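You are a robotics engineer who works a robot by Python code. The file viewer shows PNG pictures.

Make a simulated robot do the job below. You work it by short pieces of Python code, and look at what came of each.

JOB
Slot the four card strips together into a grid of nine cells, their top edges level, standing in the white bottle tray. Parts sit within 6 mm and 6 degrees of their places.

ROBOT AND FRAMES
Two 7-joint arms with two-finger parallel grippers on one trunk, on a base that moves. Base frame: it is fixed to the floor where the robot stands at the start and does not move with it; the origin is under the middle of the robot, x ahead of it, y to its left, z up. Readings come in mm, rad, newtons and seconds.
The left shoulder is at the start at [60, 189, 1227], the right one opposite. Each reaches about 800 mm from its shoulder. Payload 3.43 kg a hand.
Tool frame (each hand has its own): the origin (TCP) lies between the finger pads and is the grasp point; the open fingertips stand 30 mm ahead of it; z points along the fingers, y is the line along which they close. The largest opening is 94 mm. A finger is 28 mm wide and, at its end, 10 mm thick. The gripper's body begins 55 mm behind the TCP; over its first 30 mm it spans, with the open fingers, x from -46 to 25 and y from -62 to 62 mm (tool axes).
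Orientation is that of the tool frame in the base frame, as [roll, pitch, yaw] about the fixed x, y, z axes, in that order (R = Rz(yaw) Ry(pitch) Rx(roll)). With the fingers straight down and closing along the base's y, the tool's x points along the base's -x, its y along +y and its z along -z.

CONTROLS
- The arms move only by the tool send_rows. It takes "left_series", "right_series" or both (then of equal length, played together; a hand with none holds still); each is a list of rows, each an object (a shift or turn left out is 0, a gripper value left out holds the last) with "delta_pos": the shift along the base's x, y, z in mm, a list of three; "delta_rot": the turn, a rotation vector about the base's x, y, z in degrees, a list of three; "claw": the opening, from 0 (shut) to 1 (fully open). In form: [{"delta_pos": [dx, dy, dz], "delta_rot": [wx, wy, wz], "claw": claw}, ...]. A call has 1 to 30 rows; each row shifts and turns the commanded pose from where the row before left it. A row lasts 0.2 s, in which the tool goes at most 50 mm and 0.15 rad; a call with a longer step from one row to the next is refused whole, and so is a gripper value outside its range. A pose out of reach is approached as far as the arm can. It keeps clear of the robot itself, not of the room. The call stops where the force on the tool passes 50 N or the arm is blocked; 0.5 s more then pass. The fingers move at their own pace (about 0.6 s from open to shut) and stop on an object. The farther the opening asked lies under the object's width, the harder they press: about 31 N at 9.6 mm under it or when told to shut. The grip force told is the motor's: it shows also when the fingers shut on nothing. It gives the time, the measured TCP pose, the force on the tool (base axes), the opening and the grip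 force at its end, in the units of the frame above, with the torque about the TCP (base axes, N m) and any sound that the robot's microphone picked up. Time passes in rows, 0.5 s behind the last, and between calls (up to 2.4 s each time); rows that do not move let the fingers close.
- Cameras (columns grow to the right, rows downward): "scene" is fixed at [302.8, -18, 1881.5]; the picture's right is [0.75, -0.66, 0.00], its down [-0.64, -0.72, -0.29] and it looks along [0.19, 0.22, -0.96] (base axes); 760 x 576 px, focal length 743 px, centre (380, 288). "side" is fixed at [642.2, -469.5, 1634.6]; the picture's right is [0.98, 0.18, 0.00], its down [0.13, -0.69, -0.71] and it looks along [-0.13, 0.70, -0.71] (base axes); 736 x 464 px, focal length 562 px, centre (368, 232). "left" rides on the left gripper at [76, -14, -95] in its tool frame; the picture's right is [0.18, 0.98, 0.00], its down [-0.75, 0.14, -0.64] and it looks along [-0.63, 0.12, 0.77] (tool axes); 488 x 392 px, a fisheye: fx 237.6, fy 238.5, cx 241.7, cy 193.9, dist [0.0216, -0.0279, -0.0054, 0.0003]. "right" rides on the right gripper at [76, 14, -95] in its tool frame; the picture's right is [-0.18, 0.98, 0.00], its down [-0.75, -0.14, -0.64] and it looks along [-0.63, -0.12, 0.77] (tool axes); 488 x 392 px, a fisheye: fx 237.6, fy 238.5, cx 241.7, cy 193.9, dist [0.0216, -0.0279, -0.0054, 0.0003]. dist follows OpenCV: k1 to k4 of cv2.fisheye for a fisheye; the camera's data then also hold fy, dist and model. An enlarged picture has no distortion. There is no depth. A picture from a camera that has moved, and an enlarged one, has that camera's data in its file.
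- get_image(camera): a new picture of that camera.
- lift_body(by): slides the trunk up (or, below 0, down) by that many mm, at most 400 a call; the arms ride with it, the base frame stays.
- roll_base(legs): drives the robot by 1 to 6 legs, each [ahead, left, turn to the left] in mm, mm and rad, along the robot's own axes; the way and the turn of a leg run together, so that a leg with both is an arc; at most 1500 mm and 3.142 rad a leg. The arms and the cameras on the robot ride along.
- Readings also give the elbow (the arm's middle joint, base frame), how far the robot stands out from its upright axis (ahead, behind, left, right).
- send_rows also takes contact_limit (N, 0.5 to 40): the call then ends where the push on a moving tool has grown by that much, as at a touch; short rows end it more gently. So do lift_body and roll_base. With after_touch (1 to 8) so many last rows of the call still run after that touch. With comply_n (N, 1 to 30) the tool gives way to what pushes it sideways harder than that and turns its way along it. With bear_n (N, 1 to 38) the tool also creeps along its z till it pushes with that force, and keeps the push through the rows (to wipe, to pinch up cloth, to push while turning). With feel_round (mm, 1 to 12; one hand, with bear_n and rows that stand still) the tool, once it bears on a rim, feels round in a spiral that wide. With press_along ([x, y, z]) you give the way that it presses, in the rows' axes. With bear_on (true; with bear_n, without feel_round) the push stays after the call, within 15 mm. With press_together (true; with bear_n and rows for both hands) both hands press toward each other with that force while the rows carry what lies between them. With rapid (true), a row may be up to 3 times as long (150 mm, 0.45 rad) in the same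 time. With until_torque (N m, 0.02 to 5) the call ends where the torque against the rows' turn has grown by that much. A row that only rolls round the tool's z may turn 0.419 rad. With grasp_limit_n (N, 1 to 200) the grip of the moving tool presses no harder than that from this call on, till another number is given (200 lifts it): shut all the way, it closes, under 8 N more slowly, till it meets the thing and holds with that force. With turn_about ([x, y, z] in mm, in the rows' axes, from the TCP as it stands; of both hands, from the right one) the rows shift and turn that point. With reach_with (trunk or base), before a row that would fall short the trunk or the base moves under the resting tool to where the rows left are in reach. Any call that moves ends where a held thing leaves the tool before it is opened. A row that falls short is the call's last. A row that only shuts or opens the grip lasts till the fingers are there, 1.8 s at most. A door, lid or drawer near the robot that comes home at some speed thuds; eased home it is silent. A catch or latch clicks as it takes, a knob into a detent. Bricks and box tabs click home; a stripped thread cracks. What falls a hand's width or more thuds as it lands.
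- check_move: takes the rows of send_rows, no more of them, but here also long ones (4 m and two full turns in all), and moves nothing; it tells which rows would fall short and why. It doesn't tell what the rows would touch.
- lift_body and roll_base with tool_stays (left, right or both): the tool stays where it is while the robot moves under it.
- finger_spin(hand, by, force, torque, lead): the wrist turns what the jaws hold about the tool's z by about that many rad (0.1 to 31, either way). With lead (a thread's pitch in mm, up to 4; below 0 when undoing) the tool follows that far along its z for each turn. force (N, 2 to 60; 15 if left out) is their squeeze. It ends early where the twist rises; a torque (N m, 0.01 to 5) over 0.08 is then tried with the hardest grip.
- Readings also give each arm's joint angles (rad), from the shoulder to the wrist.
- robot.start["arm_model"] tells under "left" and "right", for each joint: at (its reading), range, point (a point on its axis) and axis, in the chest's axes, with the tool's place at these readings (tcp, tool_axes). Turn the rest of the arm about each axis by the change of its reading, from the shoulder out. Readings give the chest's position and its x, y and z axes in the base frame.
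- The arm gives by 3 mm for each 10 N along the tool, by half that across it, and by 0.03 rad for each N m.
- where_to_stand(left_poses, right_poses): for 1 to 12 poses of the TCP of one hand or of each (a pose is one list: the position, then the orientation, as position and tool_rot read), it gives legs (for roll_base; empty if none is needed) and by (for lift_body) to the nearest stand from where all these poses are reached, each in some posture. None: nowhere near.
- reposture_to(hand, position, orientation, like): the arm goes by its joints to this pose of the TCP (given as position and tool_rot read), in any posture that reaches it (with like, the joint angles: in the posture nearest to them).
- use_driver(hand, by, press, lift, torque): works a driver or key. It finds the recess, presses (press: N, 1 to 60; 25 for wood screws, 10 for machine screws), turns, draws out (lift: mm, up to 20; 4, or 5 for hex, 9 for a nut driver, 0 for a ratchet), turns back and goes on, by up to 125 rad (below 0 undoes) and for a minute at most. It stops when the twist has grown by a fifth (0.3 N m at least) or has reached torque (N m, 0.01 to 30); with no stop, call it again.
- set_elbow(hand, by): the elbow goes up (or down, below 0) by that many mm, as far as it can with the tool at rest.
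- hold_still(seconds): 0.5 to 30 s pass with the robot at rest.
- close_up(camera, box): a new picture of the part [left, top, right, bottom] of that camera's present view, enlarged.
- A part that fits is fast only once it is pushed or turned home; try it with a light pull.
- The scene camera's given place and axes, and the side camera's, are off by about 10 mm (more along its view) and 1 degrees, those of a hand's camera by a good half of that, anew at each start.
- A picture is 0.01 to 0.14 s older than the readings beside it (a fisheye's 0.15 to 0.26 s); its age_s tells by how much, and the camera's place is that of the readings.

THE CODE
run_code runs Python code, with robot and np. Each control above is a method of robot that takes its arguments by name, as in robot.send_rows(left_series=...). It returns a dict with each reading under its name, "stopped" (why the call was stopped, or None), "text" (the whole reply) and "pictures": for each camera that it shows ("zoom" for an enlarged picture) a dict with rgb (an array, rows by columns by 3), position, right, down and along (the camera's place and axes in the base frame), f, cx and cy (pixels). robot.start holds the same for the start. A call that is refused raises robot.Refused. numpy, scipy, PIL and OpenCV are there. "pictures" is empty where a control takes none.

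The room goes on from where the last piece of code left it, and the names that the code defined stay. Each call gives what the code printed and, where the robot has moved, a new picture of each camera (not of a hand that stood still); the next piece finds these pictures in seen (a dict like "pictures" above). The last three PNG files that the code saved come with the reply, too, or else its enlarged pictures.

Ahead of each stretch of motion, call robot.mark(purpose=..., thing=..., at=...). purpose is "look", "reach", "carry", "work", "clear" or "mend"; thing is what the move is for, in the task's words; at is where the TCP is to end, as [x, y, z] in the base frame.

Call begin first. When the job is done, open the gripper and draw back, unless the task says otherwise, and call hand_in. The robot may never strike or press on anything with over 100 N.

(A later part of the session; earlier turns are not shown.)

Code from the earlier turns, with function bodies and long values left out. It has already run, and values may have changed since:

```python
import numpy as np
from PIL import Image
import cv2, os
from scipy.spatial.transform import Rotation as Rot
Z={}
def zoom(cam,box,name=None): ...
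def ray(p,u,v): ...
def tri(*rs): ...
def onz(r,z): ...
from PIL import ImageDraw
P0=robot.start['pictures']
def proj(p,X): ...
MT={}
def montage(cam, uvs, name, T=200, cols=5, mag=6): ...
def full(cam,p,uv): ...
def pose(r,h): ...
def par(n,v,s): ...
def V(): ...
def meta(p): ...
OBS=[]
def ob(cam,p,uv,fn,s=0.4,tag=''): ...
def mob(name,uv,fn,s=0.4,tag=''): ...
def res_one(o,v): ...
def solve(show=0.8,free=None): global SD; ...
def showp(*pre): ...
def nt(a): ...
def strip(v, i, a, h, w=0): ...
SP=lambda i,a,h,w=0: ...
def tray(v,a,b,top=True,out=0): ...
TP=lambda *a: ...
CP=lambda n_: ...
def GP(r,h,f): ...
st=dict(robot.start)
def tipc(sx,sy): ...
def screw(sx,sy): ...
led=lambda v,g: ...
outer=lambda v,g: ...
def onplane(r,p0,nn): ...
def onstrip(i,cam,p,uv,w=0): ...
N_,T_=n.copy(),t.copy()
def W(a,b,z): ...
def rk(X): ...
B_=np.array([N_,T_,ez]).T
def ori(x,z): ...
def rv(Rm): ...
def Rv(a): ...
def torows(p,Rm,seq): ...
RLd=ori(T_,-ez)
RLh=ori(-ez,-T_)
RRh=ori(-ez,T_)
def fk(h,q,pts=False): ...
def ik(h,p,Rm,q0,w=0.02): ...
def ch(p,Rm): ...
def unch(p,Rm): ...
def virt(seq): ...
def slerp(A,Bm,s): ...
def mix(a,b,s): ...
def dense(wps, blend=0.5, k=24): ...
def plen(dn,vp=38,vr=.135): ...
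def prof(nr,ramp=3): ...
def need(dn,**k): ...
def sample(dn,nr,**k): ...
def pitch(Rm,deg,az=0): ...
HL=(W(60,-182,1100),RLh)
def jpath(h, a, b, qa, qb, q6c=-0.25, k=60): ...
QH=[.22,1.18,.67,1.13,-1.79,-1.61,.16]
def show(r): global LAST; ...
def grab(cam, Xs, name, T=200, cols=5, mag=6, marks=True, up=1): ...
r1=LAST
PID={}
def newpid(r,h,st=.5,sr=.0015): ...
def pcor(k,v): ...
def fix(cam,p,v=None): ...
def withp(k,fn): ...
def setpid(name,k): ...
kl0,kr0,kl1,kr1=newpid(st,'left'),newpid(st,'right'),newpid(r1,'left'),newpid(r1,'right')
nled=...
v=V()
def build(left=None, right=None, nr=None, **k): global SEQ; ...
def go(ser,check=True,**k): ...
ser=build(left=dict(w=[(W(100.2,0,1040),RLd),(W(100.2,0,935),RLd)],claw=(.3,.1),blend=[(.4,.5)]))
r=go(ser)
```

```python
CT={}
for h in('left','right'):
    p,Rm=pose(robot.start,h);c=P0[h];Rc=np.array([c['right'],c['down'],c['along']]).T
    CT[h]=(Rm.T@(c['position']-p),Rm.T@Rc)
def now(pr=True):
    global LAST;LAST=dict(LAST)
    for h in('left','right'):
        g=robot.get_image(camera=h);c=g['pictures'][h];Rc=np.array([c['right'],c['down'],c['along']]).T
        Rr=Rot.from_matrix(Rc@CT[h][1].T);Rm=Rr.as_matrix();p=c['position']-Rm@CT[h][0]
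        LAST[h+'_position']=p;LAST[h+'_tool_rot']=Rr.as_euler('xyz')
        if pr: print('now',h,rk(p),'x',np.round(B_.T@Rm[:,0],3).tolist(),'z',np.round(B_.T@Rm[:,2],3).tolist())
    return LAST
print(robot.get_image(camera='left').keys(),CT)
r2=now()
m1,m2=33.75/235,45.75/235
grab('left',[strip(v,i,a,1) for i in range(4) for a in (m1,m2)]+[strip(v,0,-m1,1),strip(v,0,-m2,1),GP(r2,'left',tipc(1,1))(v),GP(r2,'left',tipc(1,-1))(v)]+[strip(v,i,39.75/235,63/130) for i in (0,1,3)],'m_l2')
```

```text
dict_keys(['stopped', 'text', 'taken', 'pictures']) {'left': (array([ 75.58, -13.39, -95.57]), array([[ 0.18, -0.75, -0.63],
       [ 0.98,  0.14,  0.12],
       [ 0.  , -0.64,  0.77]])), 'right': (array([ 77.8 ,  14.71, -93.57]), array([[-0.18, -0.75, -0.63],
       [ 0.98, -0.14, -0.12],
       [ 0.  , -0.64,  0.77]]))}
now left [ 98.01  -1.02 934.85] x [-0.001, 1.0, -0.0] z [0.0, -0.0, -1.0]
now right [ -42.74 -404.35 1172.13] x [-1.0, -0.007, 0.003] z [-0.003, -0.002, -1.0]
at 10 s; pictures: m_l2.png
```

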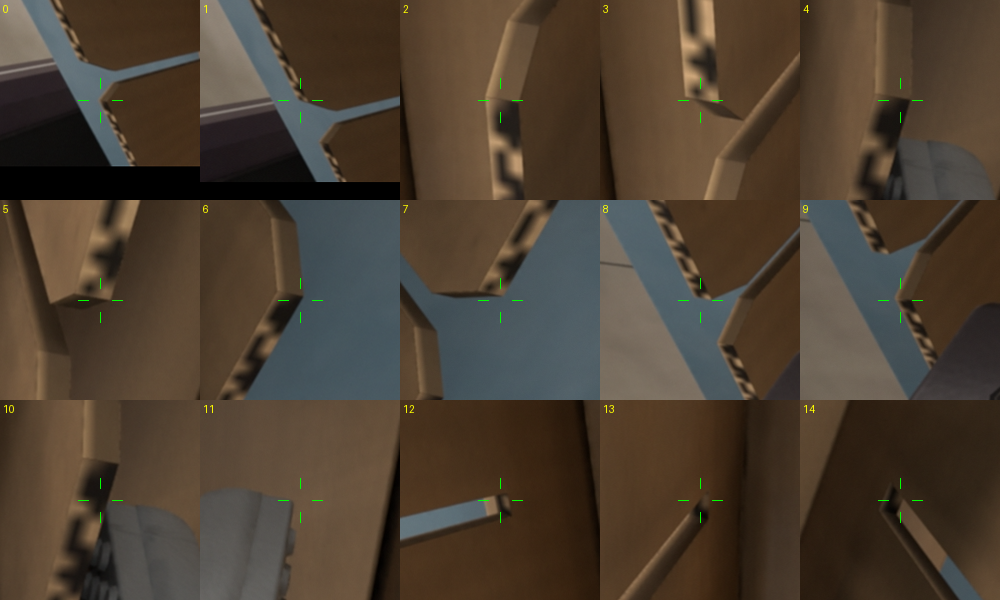

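```python
def cit(rr,h,c):
    p,Rm=pose(rr,h);Rc=np.array([c['right'],c['down'],c['along']]).T
    return Rm.T@(c['position']-p),rv(Rm.T@Rc@CT[h][1].T)*1000
print(r['pictures'].keys())
for h,m in(('left','m_l1'),('right','m_r1')):
    print(h,'start',*cit(robot.start,h,P0[h]))
    print(h,'r1',*cit(r1,h,[zz for zz in MT[m][1] if zz][0])[:1])
    if h in r['pictures']: print(h,'r',*cit(r,h,r['pictures'][h]))
    for i in range(2): print(h,'now',*cit(r,h,robot.get_image(camera=h)['pictures'][h]))
print(r['text'])
for rr in (robot.start,r1,r):
    for h in('left','right'):
        p,Rm=fk(h,rr[h+'_joint angles']);A=np.array(rr['chest axes']).T
        print(h,B_.T@(A@p+rr['chest position']-pose(rr,h)[0]))
```

```text
dict_keys([])
left start [ 75.58 -13.39 -95.57] [-0.  0.  0.]
left r1 [ 76.29 -15.8  -94.62]
left now [ 74.68 -12.87 -93.86] [ 0.3   1.88 -1.46]
left now [ 74.68 -12.87 -93.86] [ 0.3   1.88 -1.46]
right start [ 77.8   14.71 -93.57] [ 0. -0.  0.]
right r1 [ 75.21  13.   -96.15]
right now [ 75.31  15.34 -94.35] [ 0.61  1.97 -0.54]
right now [ 75.31  15.34 -94.35] [ 0.61  1.97 -0.54]
time: 9.5
left_position: [408.1, 466.5, 936.7]
left_tool_rot: [3.141, 0.002, 2.215]
left_force: [0.5, -0.5, 0.8]
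left_moment: [0.03, -0.03, 0.04]
left_finger_gap: 28.0
left_finger_force: 0.1
left_joint angles: [0.134, 1.147, 0.492, 1.258, 0.002, 0.244, -1.716]
left_elbow: [339.1, 398.7, 1394.9]
right_position: [537.6, 57.5, 1171.5]
right_tool_rot: [-3.14, -0.001, -2.49]
right_force: [0.3, 0.6, 0.1]
right_moment: [0.02, -0.01, 0.03]
right_finger_gap: 93.8
right_finger_force: 0.0
right_joint angles: [-0.117, 0.028, 0.733, 2.082, -0.003, 0.297, 0.12]
right_elbow: [453.7, -22.7, 1625.0]
left joints allow a turn about the tool's z of: [1.222, -4.712]
trunk travel left (down, up): [-948.0, 42.0]
robot x, y, heading: [189.9, -5.0, 0.651]
stands out: [507.0, 261.0, 347.0, 261.0]
chest position: [194.4, -2.7, 1376.4]
chest axes: [[0.7942, 0.6077, -0.0017], [-0.6077, 0.7942, -0.0003], [0.0012, 0.0013, 1.0]]
left [-1.35  0.68  1.51]
right [-3.73  0.44 -0.02]
left [-2.   -0.06  2.13]
right [-1.12 -1.35  1.48]
left [ 0.32 -1.58  0.69]
right [0.12 0.07 1.31]
at 10 s; pictures: none, as the robot has not moved
```

```python
for h,s in(('left',-1),('right',1)):
    pos=np.array([76,14*s,-95.]);al_=-pos/np.linalg.norm(pos);rt=np.cross(al_,[0,0,1.]);rt/=np.linalg.norm(rt);rt*=np.sign(rt[1])
    Rn=np.array([rt,np.cross(al_,rt),al_]).T;print(rv(Rn@CT[h][1].T)*1000);CT[h]=(pos,Rn)
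def frompic(rr,h,c):
    Rc=np.array([c['right'],c['down'],c['along']]).T;Rr=Rot.from_matrix(Rc@CT[h][1].T)
    rr[h+'_position']=c['position']-Rr.as_matrix()@CT[h][0];rr[h+'_tool_rot']=Rr.as_euler('xyz')
for h in('left','right'): frompic(st,h,P0[h])
r1=dict(r1);r1['right_position']=MT['m_r1'][1][0]['position']-pose(r1,'right')[1]@CT['right'][0]
OBS[:]=[o for o in OBS if not o[5].startswith(('fl','fr','tip','out','scr','led')) and not (o[5].startswith('m_d1') and o[0]=='side' and any(o[1]['cx']==q['cx'] for q in MT['m_d1'][1]))]
K0={'left':kl0,'right':kr0};G0=lambda h,f:withp(K0[h],GP(st,h,f))
par('gb',0,.5)
def tipc(sx,sy): return lambda v,g:[sx*v['fw'],sy*(g+v['gb']),v['fz']]
for h,n_,sy,u1,u2 in (('left','fl1',-1,(285,209),(293,441)),('left','fl2',1,(197,173),(103,379)),('right','fr1',-1,(260,180),(360,390)),('right','fr2',1,(161,178),(156,424))):
    Z[n_]['pid']=K0[h];ob(h,Z[n_],u1,G0(h,tipc(1,sy)),.4,n_);ob(h,Z[n_],u2,G0(h,tipc(-1,sy)),.4,n_)
ob('side',Z['gl_d'],(407,236),G0('left',tipc(1,1)),.6,'tipL');ob('side',Z['gl_d'],(482,242),G0('left',tipc(-1,1)),.6,'tipL')
ob('side',Z['gl_d'],(352,401),G0('left',outer),1,'outL');ob('scene',Z['gl_s'],(465,459),G0('left',outer),1,'outL');ob('side',Z['gr_d'],(437,415),G0('right',outer),1,'outR')
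for cam,n_,h,sy,u1,u2 in (('side','gl_d','left',-1,(283.5,205),(328.5,209)),('scene','gl_s','left',-1,(321.5,374),(384,328.5)),('side','gr_d','right',-1,(248,238),(327,251)),('scene','gr_s','right',1,(251,500),(333,424))):
    ob(cam,Z[n_],u1,G0(h,screw(1,sy)),.35,'scr'+n_);ob(cam,Z[n_],u2,G0(h,screw(-1,sy)),.35,'scr'+n_)
ob('scene',Z['gl_s'],(206,243),G0('left',led),.35,'led');ob('side',Z['gl_d'],(281.5,67),G0('left',led),.35,'led');ob('side',Z['gr_d'],(215,46),G0('right',led),.35,'led')
for uv,f,s in [((71.5,113),screw(1,-1),.35),((144,89.5),screw(-1,-1),.35),((307.5,102.5),led,.35),((506,104),outer,.9),((903,100),tipc(-1,1),.6)]: mob('m_d1',uv,withp(kr1,GP(r1,'right',f)),s,'g1')
r2=now();kl2=newpid(r2,'left');setpid('m_l2',kl2)
par('sp',39.75,.3);par('mw',6,.5)
MP=lambda i,s,o:(lambda v:strip(v,i,s*(v['sp']+o*v['mw'])/v['Ls'],1))
for uv,f in [((106,101),MP(0,1,-1)),((302,100),MP(0,1,1)),((503,99),MP(1,1,-1)),((702,99),MP(1,1,1)),((893,96),MP(2,1,-1)),((95,297),MP(2,1,1)),((291,294),MP(3,1,-1)),((492,293),MP(3,1,1)),((704,297),MP(0,-1,-1)),((902,298),MP(0,-1,1))]: mob('m_l2',uv,f,.3)
mob('m_l2',(294,502),withp(kl2,GP(r2,'left',tipc(1,-1))),.4)
solve();showp('sc','side','left','right','Ls','Hs','z','psi','t','f','sp','mw','gb');v=V()
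for k in PID: print(k,pcor(k,v)[0],rv(pcor(k,v)[1])*1000)
for i in range(4): print(rk(strip(v,i,0,0)),rk(strip(v,i,0,1)))
print(rk(tray(v,0,0)))
```

```text
[ 1.98 15.41  1.5 ]
[-3.53 15.69 -1.97]
now left [ 98.93  -2.88 936.62] x [-0.002, 1.0, -0.016] z [0.002, -0.016, -1.0]
now right [ -43.09 -404.13 1171.96] x [-1.0, -0.005, -0.013] z [0.013, -0.006, -1.0]
chi2 87.46235730720029 n 198
  res side m_d15 [-0.74 -0.41]
  res right m_r14 [-0.74 -0.43]
  res left m_l10 [-1.69  1.34]
  res scene outL [ 0.48 -1.54]
  res side outR [ 1.63 -0.54]
  res left m_l20 [-0.91 -0.07]
scenet0=-5.677±1.5; scener0=0.006441±0.0017; scenet1=6.787±1.6; scener1=-0.00388±0.0014; scenet2=-8.69±1.3; scener2=-0.01961±0.0011; sidet0=7.039±0.99; sider0=-0.003168±0.001; sidet1=5.464±1.1; sider1=0.01144±0.001; sidet2=14.23±1.4; sider2=0.009089±0.0012; leftt0=2.357±0.34; leftr0=0.002467±0.002; leftt1=1.234±0.56; leftr1=0.002377±0.0017; leftt2=-2.561±0.82; leftr2=-0.005847±0.0016; rightt0=1.738±0.37; rightr0=0.002907±0.0027; rightt1=3.325±0.63; rightr1=-0.001214±0.0018; rightt2=1.553±0.91; rightr2=0.00332±0.0017; Ls=234.8±0.3; Hs=129.5±0.46; zb=811.9±0.97; zt=800.1±1.6; psi=0.6417±0.002; tx=699.1±0.69; ty=-0.4747±0.59; tpsi=0.5885±0.0016; tw=242.4±0.5; tz=891.1±1.3; fw=13.85±0.15; fz=30.04±0.68; scx=7.537±0.11; scy=15.76±0.35; scz=-48.09±0.86; gb=0.5838±0.22; sp=39.66±0.17; mw=6.184±0.095; 
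p0_ [ 0.16 -0.72 -0.05] [-0.94  0.45  0.2 ]
p1_ [-0.07  0.28 -0.15] [-0.16  0.14  0.08]
p2_ [0.01 0.14 0.19] [-0.33 -0.1   1.02]
p3_ [-0.02 -0.35 -0.08] [ 0.25  0.27 -0.56]
p4_ [-0.08  0.63  0.13] [ 0.75  0.02 -0.44]
[  1.3   -0.98 811.89] [ -2.52  -0.97 941.38]
[ 51.43  -1.15 811.89] [ 55.73  -1.17 941.36]
[101.25  -1.31 811.89] [105.53  -1.33 941.36]
[150.98  -1.63 811.89] [146.69  -1.62 941.36]
[  49.14 -548.43  891.11]
at 10 s; pictures: none, as the robot has not moved
```

```python
for h,s in(('left',-1),('right',1)):
    pos=np.array([76,14*s,-95.]);al_=np.array([0,0,-3.])-pos;al_/=np.linalg.norm(al_);rt=np.cross(al_,[0,0,1.]);rt/=np.linalg.norm(rt);rt*=np.sign(rt[1])
    CT[h]=(pos,np.array([rt,np.cross(al_,rt),al_]).T);print(cit(robot.start,h,P0[h]),cit(r,h,robot.get_image(camera=h)['pictures'][h]))
for h in('left','right'): frompic(st,h,P0[h])
r2=now()
OBS[:]=[o for o in OBS[:-1] if not o[5].startswith(('fl','fr','tip','out','scr','led'))]
for h,n_,sy,u1,u2 in (('left','fl1',-1,(285,209),(293,441)),('left','fl2',1,(197,173),(103,379)),('right','fr1',-1,(260,180),(360,390)),('right','fr2',1,(161,178),(156,424))):
    ob(h,Z[n_],u1,G0(h,tipc(1,sy)),.4,n_);ob(h,Z[n_],u2,G0(h,tipc(-1,sy)),.4,n_)
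ob('side',Z['gl_d'],(407,236),G0('left',tipc(1,1)),.6,'tipL');ob('side',Z['gl_d'],(482,242),G0('left',tipc(-1,1)),.6,'tipL')
ob('side',Z['gl_d'],(352,401),G0('left',outer),1,'outL');ob('scene',Z['gl_s'],(465,459),G0('left',outer),1,'outL');ob('side',Z['gr_d'],(437,415),G0('right',outer),1,'outR')
for cam,n_,h,sy,u1,u2 in (('side','gl_d','left',-1,(283.5,205),(328.5,209)),('scene','gl_s','left',-1,(321.5,374),(384,328.5)),('side','gr_d','right',-1,(248,238),(327,251)),('scene','gr_s','right',1,(251,500),(333,424))):
    ob(cam,Z[n_],u1,G0(h,screw(1,sy)),.35,'scr'+n_);ob(cam,Z[n_],u2,G0(h,screw(-1,sy)),.35,'scr'+n_)
ob('scene',Z['gl_s'],(206,243),G0('left',led),.35,'led');ob('side',Z['gl_d'],(281.5,67),G0('left',led),.35,'led');ob('side',Z['gr_d'],(215,46),G0('right',led),.35,'led')
mob('m_l2',(294,502),withp(kl2,GP(r2,'left',tipc(1,-1))),.4)
solve();showp('sc','side','left','right','Ls','Hs','z','psi','t','f','sp','mw','gb');v=V()
for k in PID: print(k,pcor(k,v)[0],rv(pcor(k,v)[1])*1000)
for i in range(4): print(rk(strip(v,i,0,0)),rk(strip(v,i,0,1)))
print(rk(tray(v,0,0)))
```

```text
(array([ 75.58, -13.39, -95.57]), array([ 0.89,  0.08, -1.49])) (array([ 74.68, -12.87, -93.86]), array([ 1.19,  1.96, -2.95]))
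(array([ 77.8 ,  14.71, -93.57]), array([ 0.66, -0.2 ,  1.98])) (array([ 75.31,  15.34, -94.35]), array([1.28, 1.77, 1.43]))
now left [ 98.66  -1.41 935.4 ] x [-0.002, 1.0, -0.0] z [-0.001, -0.0, -1.0]
now right [ -44.56 -403.87 1170.73] x [-1.0, -0.005, 0.003] z [-0.003, -0.003, -1.0]
chi2 79.3256559293068 n 198
  res left m_l10 [-1.65  1.34]
  res left m_l14 [ 1.07 -0.1 ]
  res left m_l20 [-0.91 -0.1 ]
  res scene outL [-0.22 -0.9 ]
  res side outR [ 0.87 -1.21]
scenet0=-6.324±1.4; scener0=0.005235±0.0017; scenet1=6.254±1.6; scener1=-0.004147±0.0014; scenet2=-7.848±1.3; scener2=-0.0207±0.0011; sidet0=8.433±0.99; sider0=-0.004383±0.001; sidet1=4.913±1.1; sider1=0.009349±0.001; sidet2=14.15±1.4; sider2=0.008974±0.0012; leftt0=1.968±0.34; leftr0=0.002199±0.002; leftt1=-1.029±0.57; leftr1=0.004788±0.0017; leftt2=-2.541±0.82; leftr2=-0.007266±0.0016; rightt0=1.664±0.37; rightr0=-0.001304±0.0027; rightt1=0.423±0.63; rightr1=-0.000289±0.0018; rightt2=1.52±0.9; rightr2=0.003536±0.0017; Ls=235±0.3; Hs=129.7±0.46; zb=810.2±0.97; zt=798.2±1.6; psi=0.6431±0.002; tx=698.8±0.69; ty=-0.03212±0.59; tpsi=0.5894±0.0016; tw=242.7±0.5; tz=889.3±1.3; fw=13.89±0.15; fz=29.95±0.68; scx=7.527±0.11; scy=15.92±0.35; scz=-48.29±0.86; gb=0.5022±0.22; sp=39.75±0.17; mw=6.196±0.095; 
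p0_ [-0.   -0.44 -0.06] [-0.75 -0.79 -0.65]
p1_ [0.09 0.25 0.01] [-0.41  0.1  -0.06]
p2_ [-0.04  0.32  0.21] [ 0.1  -0.08  1.43]
p3_ [ 0.06 -0.28 -0.36] [ 0.41  0.42 -0.24]
p4_ [-0.1   0.13  0.24] [ 0.64  0.07 -0.66]
[  0.35  -0.05 810.25] [ -3.34  -0.05 939.86]
[ 50.53  -0.15 810.25] [ 54.94  -0.16 939.83]
[100.41  -0.24 810.25] [104.8   -0.25 939.83]
[150.2   -0.47 810.25] [146.03  -0.46 939.84]
[  49.14 -547.87  889.29]
at 10 s; pictures: none, as the robot has not moved
```

```python
def D3(a,b,c): return [float(x) for x in B_@np.array([a,b,c],float)]
r=robot.send_rows(left_series=[{'delta_pos':D3(2.0,0.9,-.5)},{'claw':0.0}]);show(r)
rg=now()
zoom('left',[180,40,320,180],'g1')
if np.linalg.norm(r['left_force'])<4 and r['left_finger_gap']<4:
    robot.mark(purpose='carry',thing='card strip (first cross strip), to be turned slots down',at=HL[0].tolist())
    p,Rm=pose(LAST,'left')
    r=go({'left_series':[{'delta_pos':[0,0,float(d)]} for d in (5,12,20,28,34,30,20,9)]});now()
```

```text
stopped: None t 10.2
left [101.2    1.22 937.2 ] x [0.001, 1.0, -0.004] z [-0.001, -0.004, -1.0] F [-0.2 -0.1 -0.2] M [-0.01  0.02  0.  ] gap 6.3 31.1 q [0.138, 1.152, 0.485, 1.248, 0.003, 0.255, -1.721]
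right [ -45.07 -404.85 1171.5 ] x [-1.0, -0.006, 0.001] z [-0.001, -0.002, -1.0] F [ 0.16 -0.12 -0.4 ] M [-0.01 -0.    0.  ] gap 93.8 0.0 q [-0.117, 0.028, 0.733, 2.082, -0.003, 0.297, 0.119]
chest [-355.55 -246.66 1376.4 ] [189.9, -5.0, 0.651] ["left joints allow a turn about the tool's z of: [1.222, -4.712]"]
now left [101.2    1.14 935.05] x [-0.001, 1.0, 0.0] z [-0.001, 0.0, -1.0]
now right [ -44.64 -403.81 1170.73] x [-1.0, -0.005, 0.003] z [-0.003, -0.003, -1.0]
at 10 s; pictures: scene, left, side, g1.png
```

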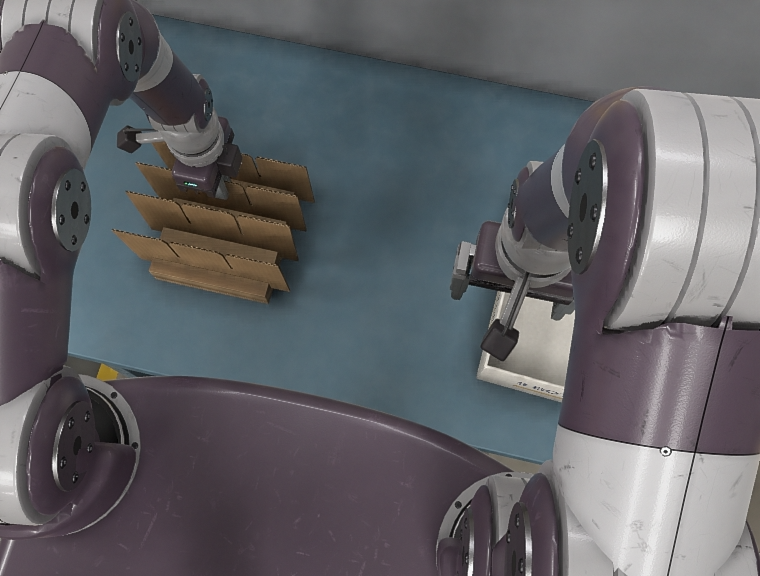

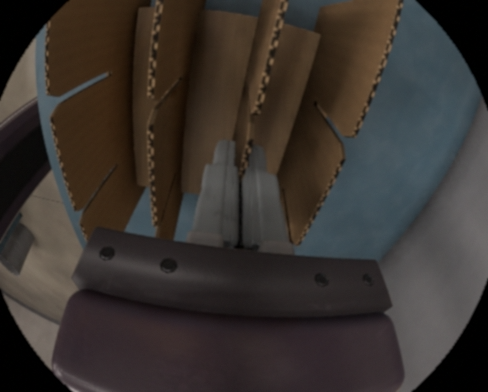

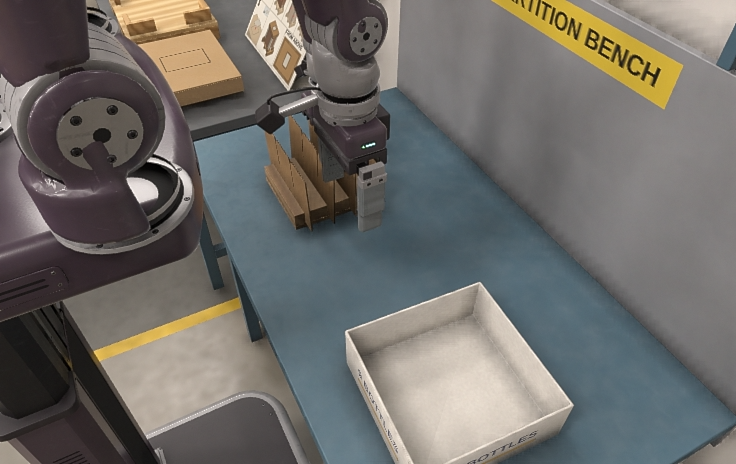

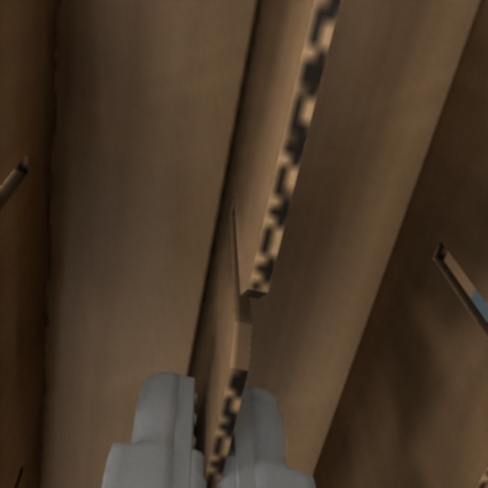

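```python
a=zoom('left',[205,130,285,210]);b=zoom('left',[200,175,280,255]);c=zoom('right',[95,145,205,255]);d=zoom('right',[290,115,410,235])
Z['fr3'],Z['fr4'],Z['g1a']=c,d,a
Image.fromarray(np.vstack([np.hstack([a['rgb'],b['rgb']]),np.hstack([c['rgb'],d['rgb']])])).save('fing.png')
zoom('side',[300,120,380,190],'rib_d')
zoom('scene',[175,165,255,225],'g1s')
print(a['age_s'],r['text'])
```

```text
0.214 time: 10.2
left_position: [410.2, 470.0, 937.2]
left_tool_rot: [-3.141, 0.004, 2.215]
left_force: [-0.1, -0.2, -0.2]
left_moment: [-0.02, 0.01, 0.0]
left_finger_gap: 6.3
left_finger_force: 31.1
left_joint angles: [0.138, 1.152, 0.485, 1.248, 0.003, 0.255, -1.721]
left_elbow: [339.5, 398.2, 1396.0]
right_position: [537.5, 57.6, 1171.5]
right_tool_rot: [-3.14, -0.001, -2.49]
right_force: [0.2, 0.0, -0.4]
right_moment: [-0.01, -0.01, 0.0]
right_finger_gap: 93.8
right_finger_force: 0.0
right_joint angles: [-0.117, 0.028, 0.733, 2.082, -0.003, 0.297, 0.119]
right_elbow: [453.7, -22.7, 1625.0]
left joints allow a turn about the tool's z of: [1.222, -4.712]
trunk travel left (down, up): [-948.0, 42.0]
robot x, y, heading: [189.9, -5.0, 0.651]
stands out: [509.0, 261.0, 349.0, 261.0]
chest position: [194.3, -2.7, 1376.4]
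chest axes: [[0.7942, 0.6077, -0.0017], [-0.6077, 0.7942, -0.0003], [0.0012, 0.0013, 1.0]]
at 10 s; pictures: fing.png, rib_d.png, g1s.png
```

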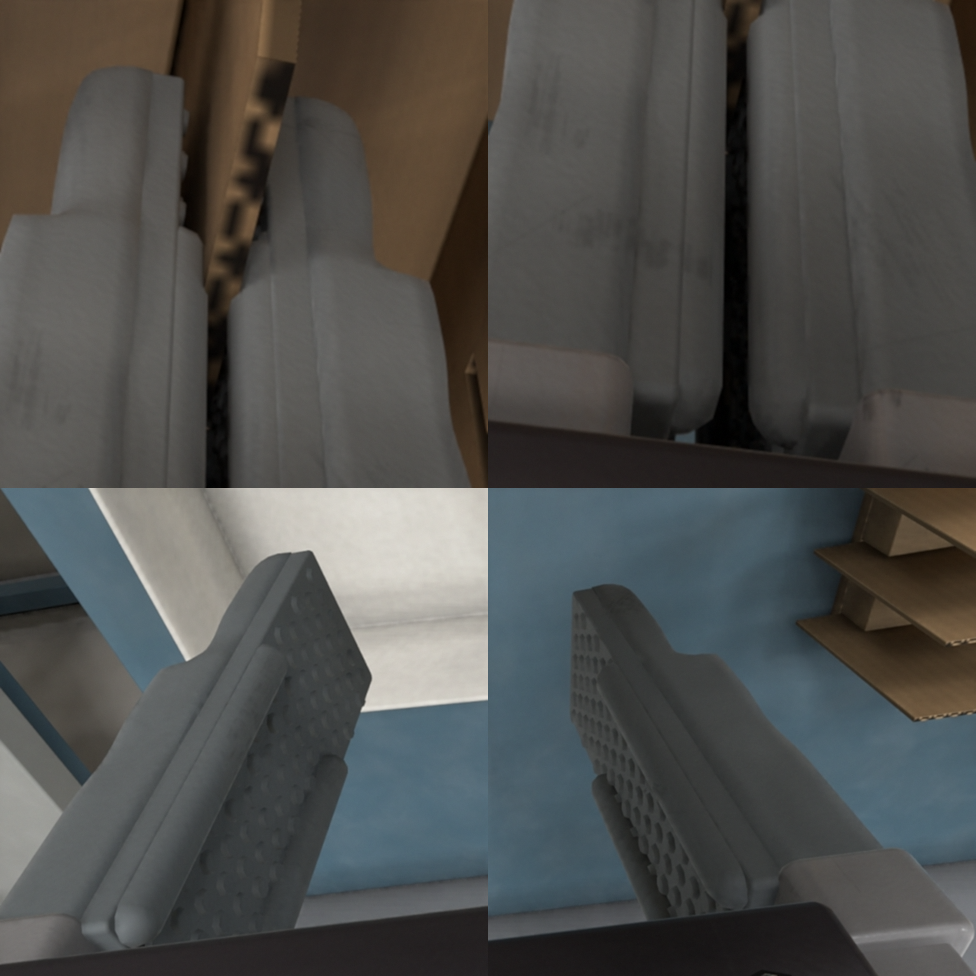

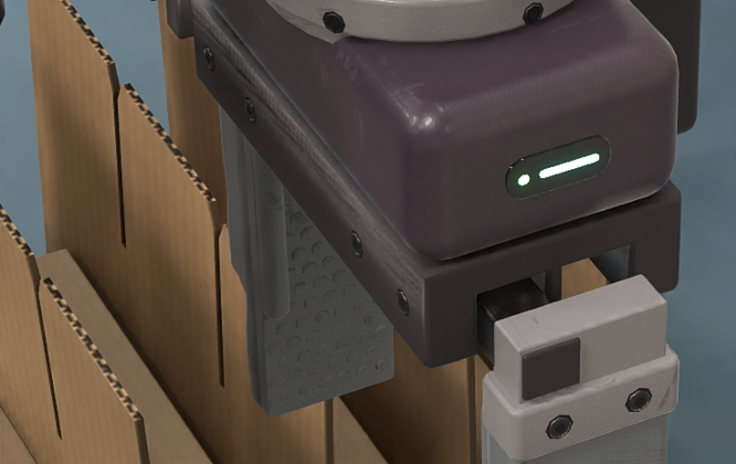

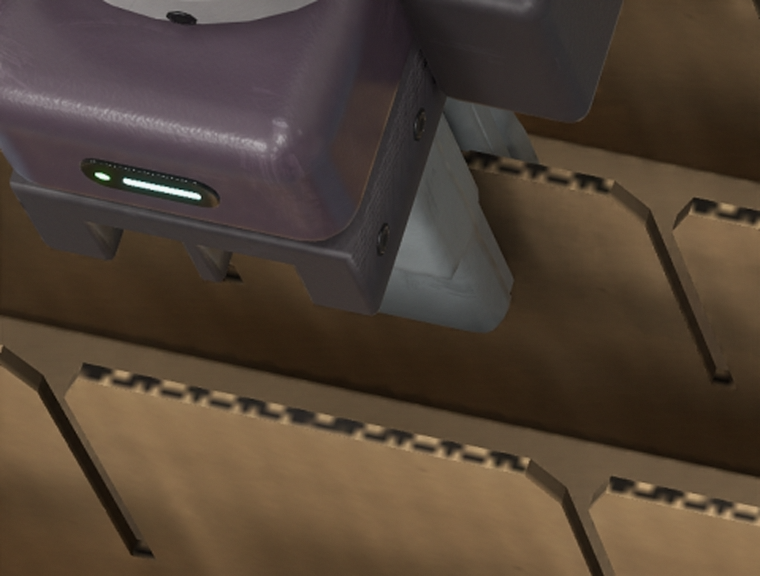

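```python
HL=(W(60,-185,1110),RLh)
robot.mark(purpose='carry',thing='card strip (first cross strip), to be turned slots down',at=HL[0].tolist())
r=go({'left_series':[{'delta_pos':[0,0,float(d)]} for d in (5,12,20,28,34,32,22,9)]});now()
def simj(h,goal,like,held=None):
    qa=np.array(LAST[h+'_joint angles']);qb=ik(h,*ch(*goal),np.array(like,float))[0];print('goal q',qb)
    for s in np.linspace(0,1,11):
        p,Rm=unch(*fk(h,qa+(qb-qa)*s));pts=[[0,0,30],[96,0,-95]]+([[x,0,z] for x in held[0] for z in held[1]] if held else [])
        C=np.array([rk(p+Rm@np.array(c,float)) for c in pts]);print(rk(p),'min',C.min(0),'max',C.max(0),'lowest',C[C[:,2].argmin()])
    return qb
qL=simj('left',HL,QH,((-117.5,117.5),(-5,125)))
HR0=(W(60,-185-125-60,1110),RRh)
qR=simj('right',HR0,QH)
```

```text
stopped: None t 12.3
left [ 103.6     0.91 1099.  ] x [0.001, 1.0, -0.004] z [-0.001, -0.004, -1.0] F [ 0.48  0.14 -0.1 ] M [0.01 0.01 0.  ] gap 6.4 31.7 q [0.136, 0.675, 0.463, 1.562, 0.002, 0.442, -1.717]
right [ -44.99 -404.91 1171.4 ] x [-1.0, -0.006, 0.001] z [-0.001, -0.002, -1.0] F [ 0.8  0.4 -0.6] M [ 0.02 -0.01  0.02] gap 93.8 0.1 q [-0.115, 0.03, 0.733, 2.082, -0.003, 0.298, 0.119]
chest [-355.69 -246.68 1376.4 ] [189.9, -5.1, 0.651] ["left joints allow a turn about the tool's z of: [1.222, -4.712]"]
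now left [ 103.61    2.15 1097.72] x [-0.002, 1.0, 0.0] z [-0.004, 0.0, -1.0]
now right [ -44.51 -403.8  1170.62] x [-1.0, -0.005, 0.003] z [-0.003, -0.003, -1.0]
goal q [ 0.21  1.14  0.68  1.17 -1.78 -1.61  0.15]
[ 103.28   -3.02 1101.67] min [ 102.3  -120.51  976.66] max [ 104.33  114.49 1196.68] lowest [ 102.37 -120.51  976.66]
[ 138.92   14.06 1085.53] min [ 120.48 -103.5   955.1 ] max [ 162.99  139.7  1185.09] lowest [162.99 -94.75 955.1 ]
[ 173.4    16.61 1075.01] min [ 137.38 -100.96  951.33] max [ 220.46  141.91 1169.37] lowest [220.46 -92.57 951.33]
[ 202.25    4.58 1068.61] min [ 153.76 -113.95  957.21] max [ 265.87  122.07 1149.38] lowest [261.22 120.96 957.21]
[ 221.23  -20.1  1065.29] min [ 167.95 -153.97  948.71] max [ 299.86   96.68 1125.8 ] lowest [299.86  78.16 948.71]
[ 227.04  -53.82 1064.6 ] min [ 177.43 -204.13  939.92] max [ 321.47   66.72 1105.73] lowest [321.47  16.7  939.92]
[ 217.87  -91.73 1066.59] min [ 178.94 -254.28  933.2 ] max [ 320.34   37.39 1129.26] lowest [320.34 -58.01 933.2 ]
[ 193.75 -128.49 1071.73] min [ 159.07 -294.92  931.77] max [ 292.48    2.47 1155.53] lowest [ 292.48 -138.13  931.77]
[ 156.68 -158.89 1080.54] min [ 122.92 -319.17  939.22] max [ 236.94  -34.07 1182.29] lowest [ 236.94 -213.83  939.22]
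[ 110.42 -178.66 1093.36] min [  88.15 -323.91  958.8 ] max [ 156.86  -66.86 1207.1 ] lowest [ 156.86 -274.42  958.8 ]
[  60. -185. 1110.] min [  60.  -310.   992.5] max [  60.   -90.  1227.5] lowest [  60.  -180.   992.5]
goal q [ 0.37  1.17  0.64  1.11 -1.93 -1.65  0.2 ]
[ -48.01 -406.7  1172.68] min [-143.96 -406.7  1142.68] max [ -48.02 -406.61 1267.73] lowest [ -48.02 -406.7  1142.68]
[  16.45 -418.63 1159.26] min [ -94.85 -430.72 1129.79] max [  22.09 -418.83 1234.79] lowest [  22.09 -418.83 1129.79]
[  74.61 -421.71 1149.34] min [ -45.36 -451.13 1121.35] max [  85.31 -420.46 1203.96] lowest [  85.31 -420.46 1121.35]
[ 122.61 -416.62 1141.73] min [   1.52 -466.31 1115.93] max [ 137.32 -412.4  1175.03] lowest [ 137.32 -412.4  1115.93]
[ 157.32 -405.2  1135.41] min [  42.7  -475.58 1112.34] max [ 174.56 -396.82 1147.68] lowest [ 174.56 -396.82 1112.34]
[ 176.64 -390.2  1129.7 ] min [  75.35 -479.17 1109.76] max [ 194.7  -376.93 1121.64] lowest [ 194.7  -376.93 1109.76]
[ 179.74 -374.87 1124.31] min [  97.14 -478.11 1096.77] max [ 196.83 -356.54 1107.82] lowest [  97.14 -478.11 1096.77]
[ 167.2  -362.58 1119.31] min [ 106.56 -474.1  1073.18] max [ 181.63 -339.59 1106.53] lowest [ 106.56 -474.1  1073.18]
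[ 140.89 -356.33 1115.  ] min [ 103.02 -469.18 1051.17] max [ 151.27 -329.59 1106.22] lowest [ 103.02 -469.18 1051.17]
[ 103.86 -358.4  1111.79] min [  87.01 -465.5  1031.26] max [ 109.24 -329.23 1107.27] lowest [  87.01 -465.5  1031.26]
[  60. -370. 1110.] min [  60. -465. 1014.] max [  60. -340. 1110.] lowest [  60. -465. 1014.]
at 12 s; pictures: scene, left, side
```

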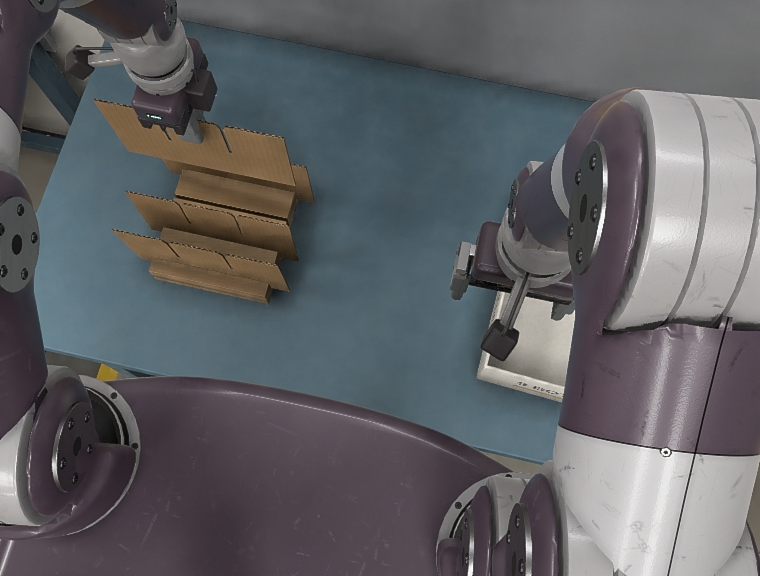

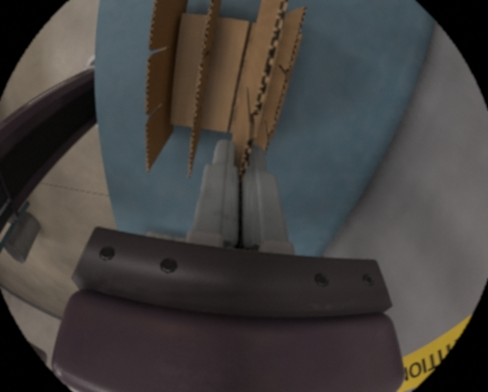

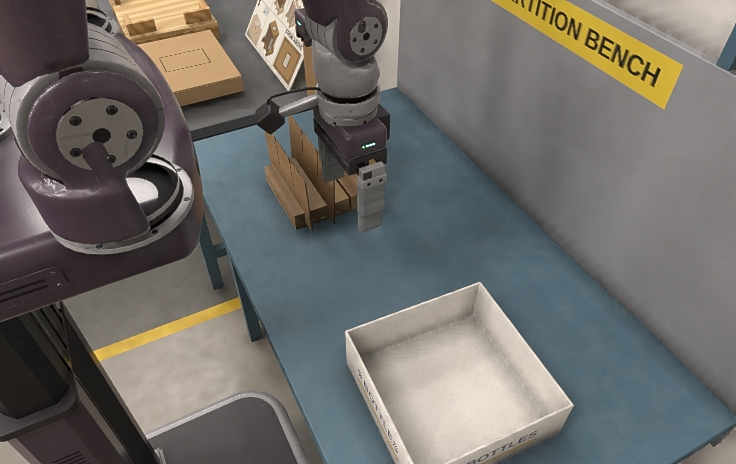

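```python
HL=(W(60,-185,1135),RLh);HR0=(W(60,-380,1135),RRh)
def rep(h,goal,like):
    r=robot.reposture_to(hand=h,position=[float(a) for a in goal[0]],orientation=[float(a) for a in Rot.from_matrix(goal[1]).as_euler('xyz')],like=[float(a) for a in like]);show(r);return r
go({'left_series':[{'delta_pos':D3(-3*k,-10*k,4*k)} for k in (1,2,3,2,1)]})
rep('left',HL,ik('left',*ch(*HL),np.array([.2,.9,.6,1.4,-1.78,-1.6,.15]))[0])
robot.mark(purpose='reach',thing='card strip (first cross strip), plain edge',at=W(60,-290,1135).tolist())
rep('right',HR0,ik('right',*ch(*HR0),np.array([.37,.9,.6,1.4,-1.93,-1.65,.2]))[0]);now()
```

```text
stopped: None t 13.7
left [  74.99  -89.32 1134.4 ] x [0.001, 1.0, -0.002] z [-0.001, -0.002, -1.0] F [ 0.92  0.06 -0.2 ] M [-0.   -0.02  0.04] gap 6.4 30.9 q [-0.096, 0.506, 0.489, 1.716, 0.0, 0.431, -1.485]
right [ -44.93 -405.33 1171.4 ] x [-1.0, -0.006, 0.001] z [-0.001, -0.002, -1.0] F [-0.34  0.88  0.2 ] M [-0.02 -0.01  0.  ] gap 93.8 0.1 q [-0.117, 0.03, 0.733, 2.08, -0.003, 0.298, 0.12]
chest [-356.83 -248.19 1376.4 ] [189.9, -5.0, 0.651] ["left joints allow a turn about the tool's z of: [1.396, -4.363]"]
solution.py:74: UserWarning: Gimbal lock detected. Setting third angle to zero since it is not possible to uniquely determine all angles.
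Traceback (most recent call last):
  File "code24", line 6, in <module>
    rep('left',HL,ik('left',*ch(*HL),np.array([.2,.9,.6,1.4,-1.78,-1.6,.15]))[0])
    ~~~^^^^^^^^^^^^^^^^^^^^^^^^^^^^^^^^^^^^^^^^^^^^^^^^^^^^^^^^^^^^^^^^^^^^^^^^^^
  File "code24", line 4, in rep
    r=robot.reposture_to(hand=h,position=[float(a) for a in goal[0]],orientation=[float(a) for a in Rot.from_matrix(goal[1]).as_euler('xyz')],like=[float(a) for a in like]);show(r);return r
Refused: it found no way there; nothing moved
at 14 s; pictures: scene, left, side
```

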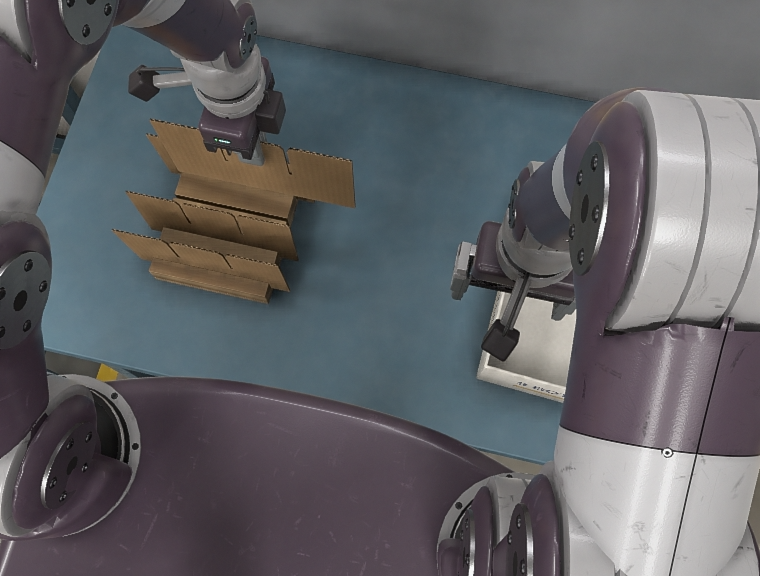

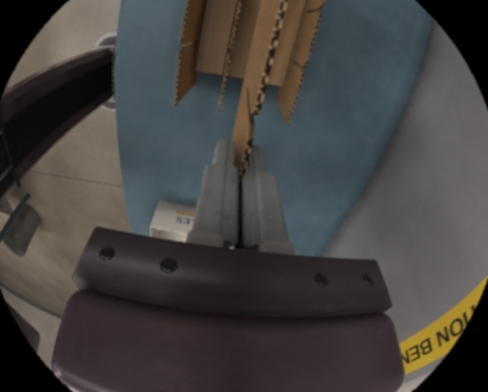

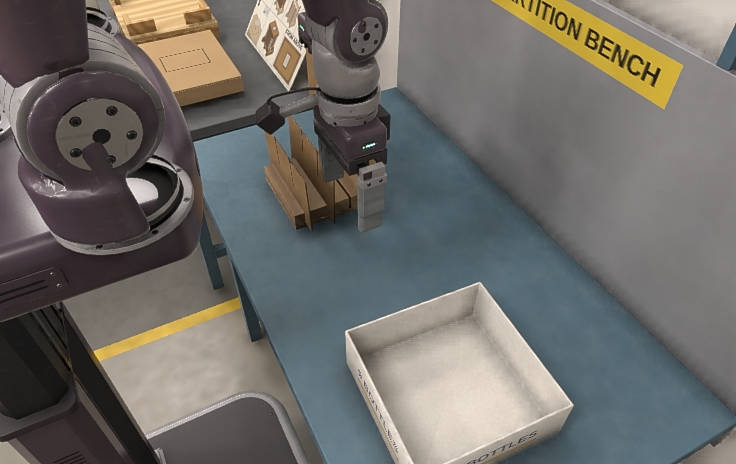

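```python
import warnings;warnings.filterwarnings('ignore')
now()
simj('left',HL,[.2,.9,.6,1.4,-1.78,-1.6,.15],((-117.5,117.5),(-5,125)))
def jpath2(h,a,b,qa,qb,q6c,bul,k=60):
    d=jpath(h,a,b,qa,qb,q6c,k)
    return [((1-bul)*(a[0]+(b[0]-a[0])*s)+bul*p,Rm) for (p,Rm),s in zip(d,np.linspace(0,1,k))]
QH=[.2,.9,.6,1.4,-1.78,-1.6,.15]
for h,goal in(('left',HL),('right',HR0)):
  for bul in(0,.5,1):
    out=[]
    for q6c in(.28,.2,.1,0,-.1,-.25):
        a=pose(LAST,h);d=jpath2(h,a,goal,LAST[h+'_joint angles'],QH,q6c,bul);nr=need(d)
        c=robot.check_move(**{h+'_series':torows(*a,sample(d,nr))})['text']
        out.append((q6c,nr,'ok' if 'every row' in c else c[c.find('('):][:28]))
    print(h,bul,out)
```

```text
now left [  73.91  -90.8  1134.8 ] x [-0.002, 1.0, 0.002] z [-0.003, 0.002, -1.0]
now right [ -44.51 -404.27 1170.62] x [-1.0, -0.005, 0.003] z [-0.003, -0.003, -1.0]
goal q [ 0.21  1.08  0.61  1.3  -1.78 -1.6   0.14]
[  73.83  -93.56 1137.14] min [  72.64 -211.06 1012.02] max [  75.08   24.06 1232.24] lowest [  72.69 -210.93 1012.02]
[ 116.26  -76.49 1121.08] min [  97.71 -194.08  994.98] max [ 140.52   44.63 1217.09] lowest [ 140.52 -190.25  994.98]
[ 154.15  -71.38 1110.19] min [ 119.57 -189.13  991.67] max [ 199.47   46.1  1198.47] lowest [194.77  45.81 991.67]
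[ 184.02  -77.79 1103.07] min [ 139.37 -206.1   981.98] max [ 244.33   39.57 1176.51] lowest [244.33  27.71 981.98]
[ 202.85  -93.76 1098.78] min [ 155.49 -236.23  972.14] max [ 280.75   21.4  1151.92] lowest [280.75  -8.17 972.14]
[ 208.54 -116.12 1096.92] min [ 165.69 -272.27  963.15] max [ 299.29    8.65 1146.54] lowest [299.29 -58.68 963.15]
[ 200.24 -140.88 1097.65] min [ 167.41 -306.21  957.04] max [ 296.03   -9.89 1166.89] lowest [ 296.03 -118.88  957.04]
[ 178.55 -163.78 1101.44] min [ 145.58 -330.77  956.62] max [ 268.67  -32.63 1189.52] lowest [ 268.67 -182.12  956.62]
[ 145.55 -180.77 1108.81] min [ 114.68 -340.72  964.94] max [ 217.43  -56.35 1212.67] lowest [ 217.43 -240.49  964.94]
[ 104.62 -188.57 1120.07] min [  84.69 -333.64  984.72] max [ 145.67  -76.94 1234.38] lowest [ 145.67 -285.66  984.72]
[  60. -185. 1135.] min [  60.  -310.  1017.5] max [  60.   -90.  1252.5] lowest [  60.  -310.  1017.5]
left 0 [(0.28, 21, 'ok'), (0.2, 21, '(row 7: joint 2, 3 at its en'), (0.1, 21, '(row 7: joint 2, 3 at its en'), (0, 22, '(row 7: joint 2, 3 at its en'), (-0.1, 22, '(row 9: joint 2, 5 at its en'), (-0.25, 23, '(row 10: joint 2, 3, 5 at it')]
left 0.5 [(0.28, 21, 'ok'), (0.2, 21, 'ok'), (0.1, 21, 'ok'), (0, 22, 'ok'), (-0.1, 22, 'ok'), (-0.25, 23, 'ok')]
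left 1 [(0.28, 21, 'ok'), (0.2, 21, 'ok'), (0.1, 21, 'ok'), (0, 22, 'ok'), (-0.1, 22, 'ok'), (-0.25, 23, 'ok')]
right 0 [(0.28, 21, '(row 5: joint 2 at its end ('), (0.2, 21, '(row 5: joint 2 at its end ('), (0.1, 21, 'ok'), (0, 22, '(row 6: joint 2, 5, 7 at its'), (-0.1, 22, 'ok'), (-0.25, 23, 'ok')]
right 0.5 [(0.28, 21, 'ok'), (0.2, 21, 'ok'), (0.1, 21, 'ok'), (0, 22, 'ok'), (-0.1, 22, 'ok'), (-0.25, 23, 'ok')]
right 1 [(0.28, 21, 'ok'), (0.2, 21, 'ok'), (0.1, 21, 'ok'), (0, 22, 'ok'), (-0.1, 22, 'ok'), (-0.25, 23, 'ok')]
at 14 s; pictures: scene, side
```

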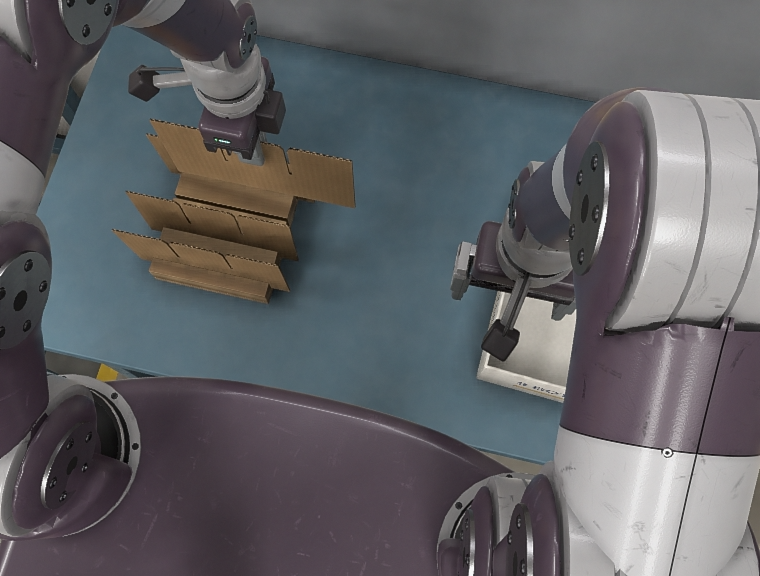

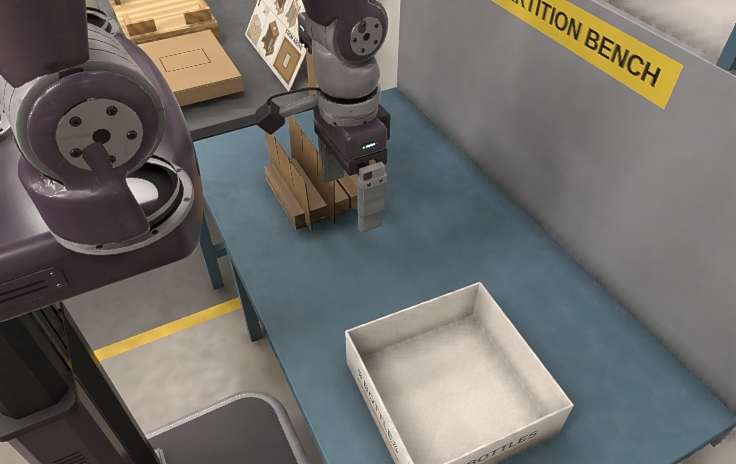

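```python
def handpts(g=30):
    P=[[x,y,z] for x in(-16,0,16) for y in(-g/2-16,-g/2,g/2,g/2+16) for z in np.linspace(-55,30,6)]
    P+=[[x,y,z] for x in(-55,-15,28) for y in(-52,0,52) for z in(-55,-85,-115)]+[[x,y,z] for x in(58,98) for y in(-32,32) for z in(-78,-125)]
    return np.array(P,float)
def strippts(x0=0,z0=-5): return np.array([[x0+x,0,z0+z] for x in np.linspace(-117.5,117.5,21) for z in np.linspace(0,130,12)])
def tf(ps,P): return ps[0]+P@ps[1].T
from scipy.spatial.distance import cdist
def rackpts(ids): return np.array([strip(v,i,a,h_) for i in ids for a in np.linspace(-.5,.5,40) for h_ in(1,.9,.8,.7,.6,.5)])
def swing(h,goal,qb,q6c=.1,bul=.75,extra=np.zeros(3),a=None,qa=None):
    a=a or pose(LAST,h);d=jpath2(h,a,goal,LAST[h+'_joint angles'] if qa is None else qa,qb,q6c,bul)
    return [(p+extra*np.sin(np.pi*s**1.6),Rm) for (p,Rm),s in zip(d,np.linspace(0,1,len(d)))]
HR0=(W(60,-385,1135),RRh)
dl=swing('left',HL,QH);dr=swing('right',HR0,QH,extra=-25*T_)
nr=23;sl,sr=sample(dl,nr),sample(dr,nr)
print('strip-right',[int(cdist(tf(a,strippts()),tf(b,handpts(40))).min()) for a,b in zip(sl,sr)])
print('strip-rack',[int(cdist(tf(a,strippts()),rackpts((0,1,3))).min()) for a in sl])
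ser={'left_series':torows(*dl[0],sl),'right_series':torows(*dr[0],sr)};ser['right_series'][3]['claw']=.36
if min(cdist(tf(a,strippts()),tf(b,handpts(40))).min() for a,b in zip(sl,sr))>25:
    robot.mark(purpose='carry',thing='card strip (first cross strip), to the right hand',at=HL[0].tolist())
    go(ser);now()
```

```text
strip-right [180, 185, 192, 200, 209, 213, 209, 200, 187, 169, 148, 124, 101, 78, 62, 55, 51, 48, 46, 45, 46, 48, 49]
strip-rack [71, 70, 70, 59, 50, 45, 62, 84, 98, 105, 106, 103, 97, 89, 80, 75, 74, 78, 88, 96, 96, 98, 99]
stopped: None t 19.3
left [  59.66 -183.54 1136.2 ] x [0.001, 0.003, -1.0] z [0.007, -1.0, -0.003] F [ 0.24 -0.68 -0.2 ] M [0.04 0.01 0.03] gap 6.4 30.7 q [0.211, 1.114, 0.52, 1.393, -1.782, -1.593, 0.11]
right [  59.06 -385.22 1136.2 ] x [-0.003, 0.002, -1.0] z [0.002, 1.0, 0.002] F [ 0.16 -0.62 -0.3 ] M [ 0.    0.   -0.01] gap 34.1 0.1 q [0.419, 1.094, 0.6, 1.239, -1.974, -1.655, 0.19]
chest [-355.67 -247.32 1375.7 ] [189.9, -5.0, 0.651] ["left joints allow a turn about the tool's z of: [3.491, -2.793]", "right joints allow a turn about the tool's z of: [2.793, -3.316]"]
now left [  61.06 -184.55 1134.35] x [-0.003, 0.004, -1.0] z [0.008, -1.0, -0.004]
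now right [  59.63 -383.04 1136.54] x [-0.006, -0.001, -1.0] z [0.0, 1.0, -0.001]
at 19 s; pictures: scene, right, left, side
```

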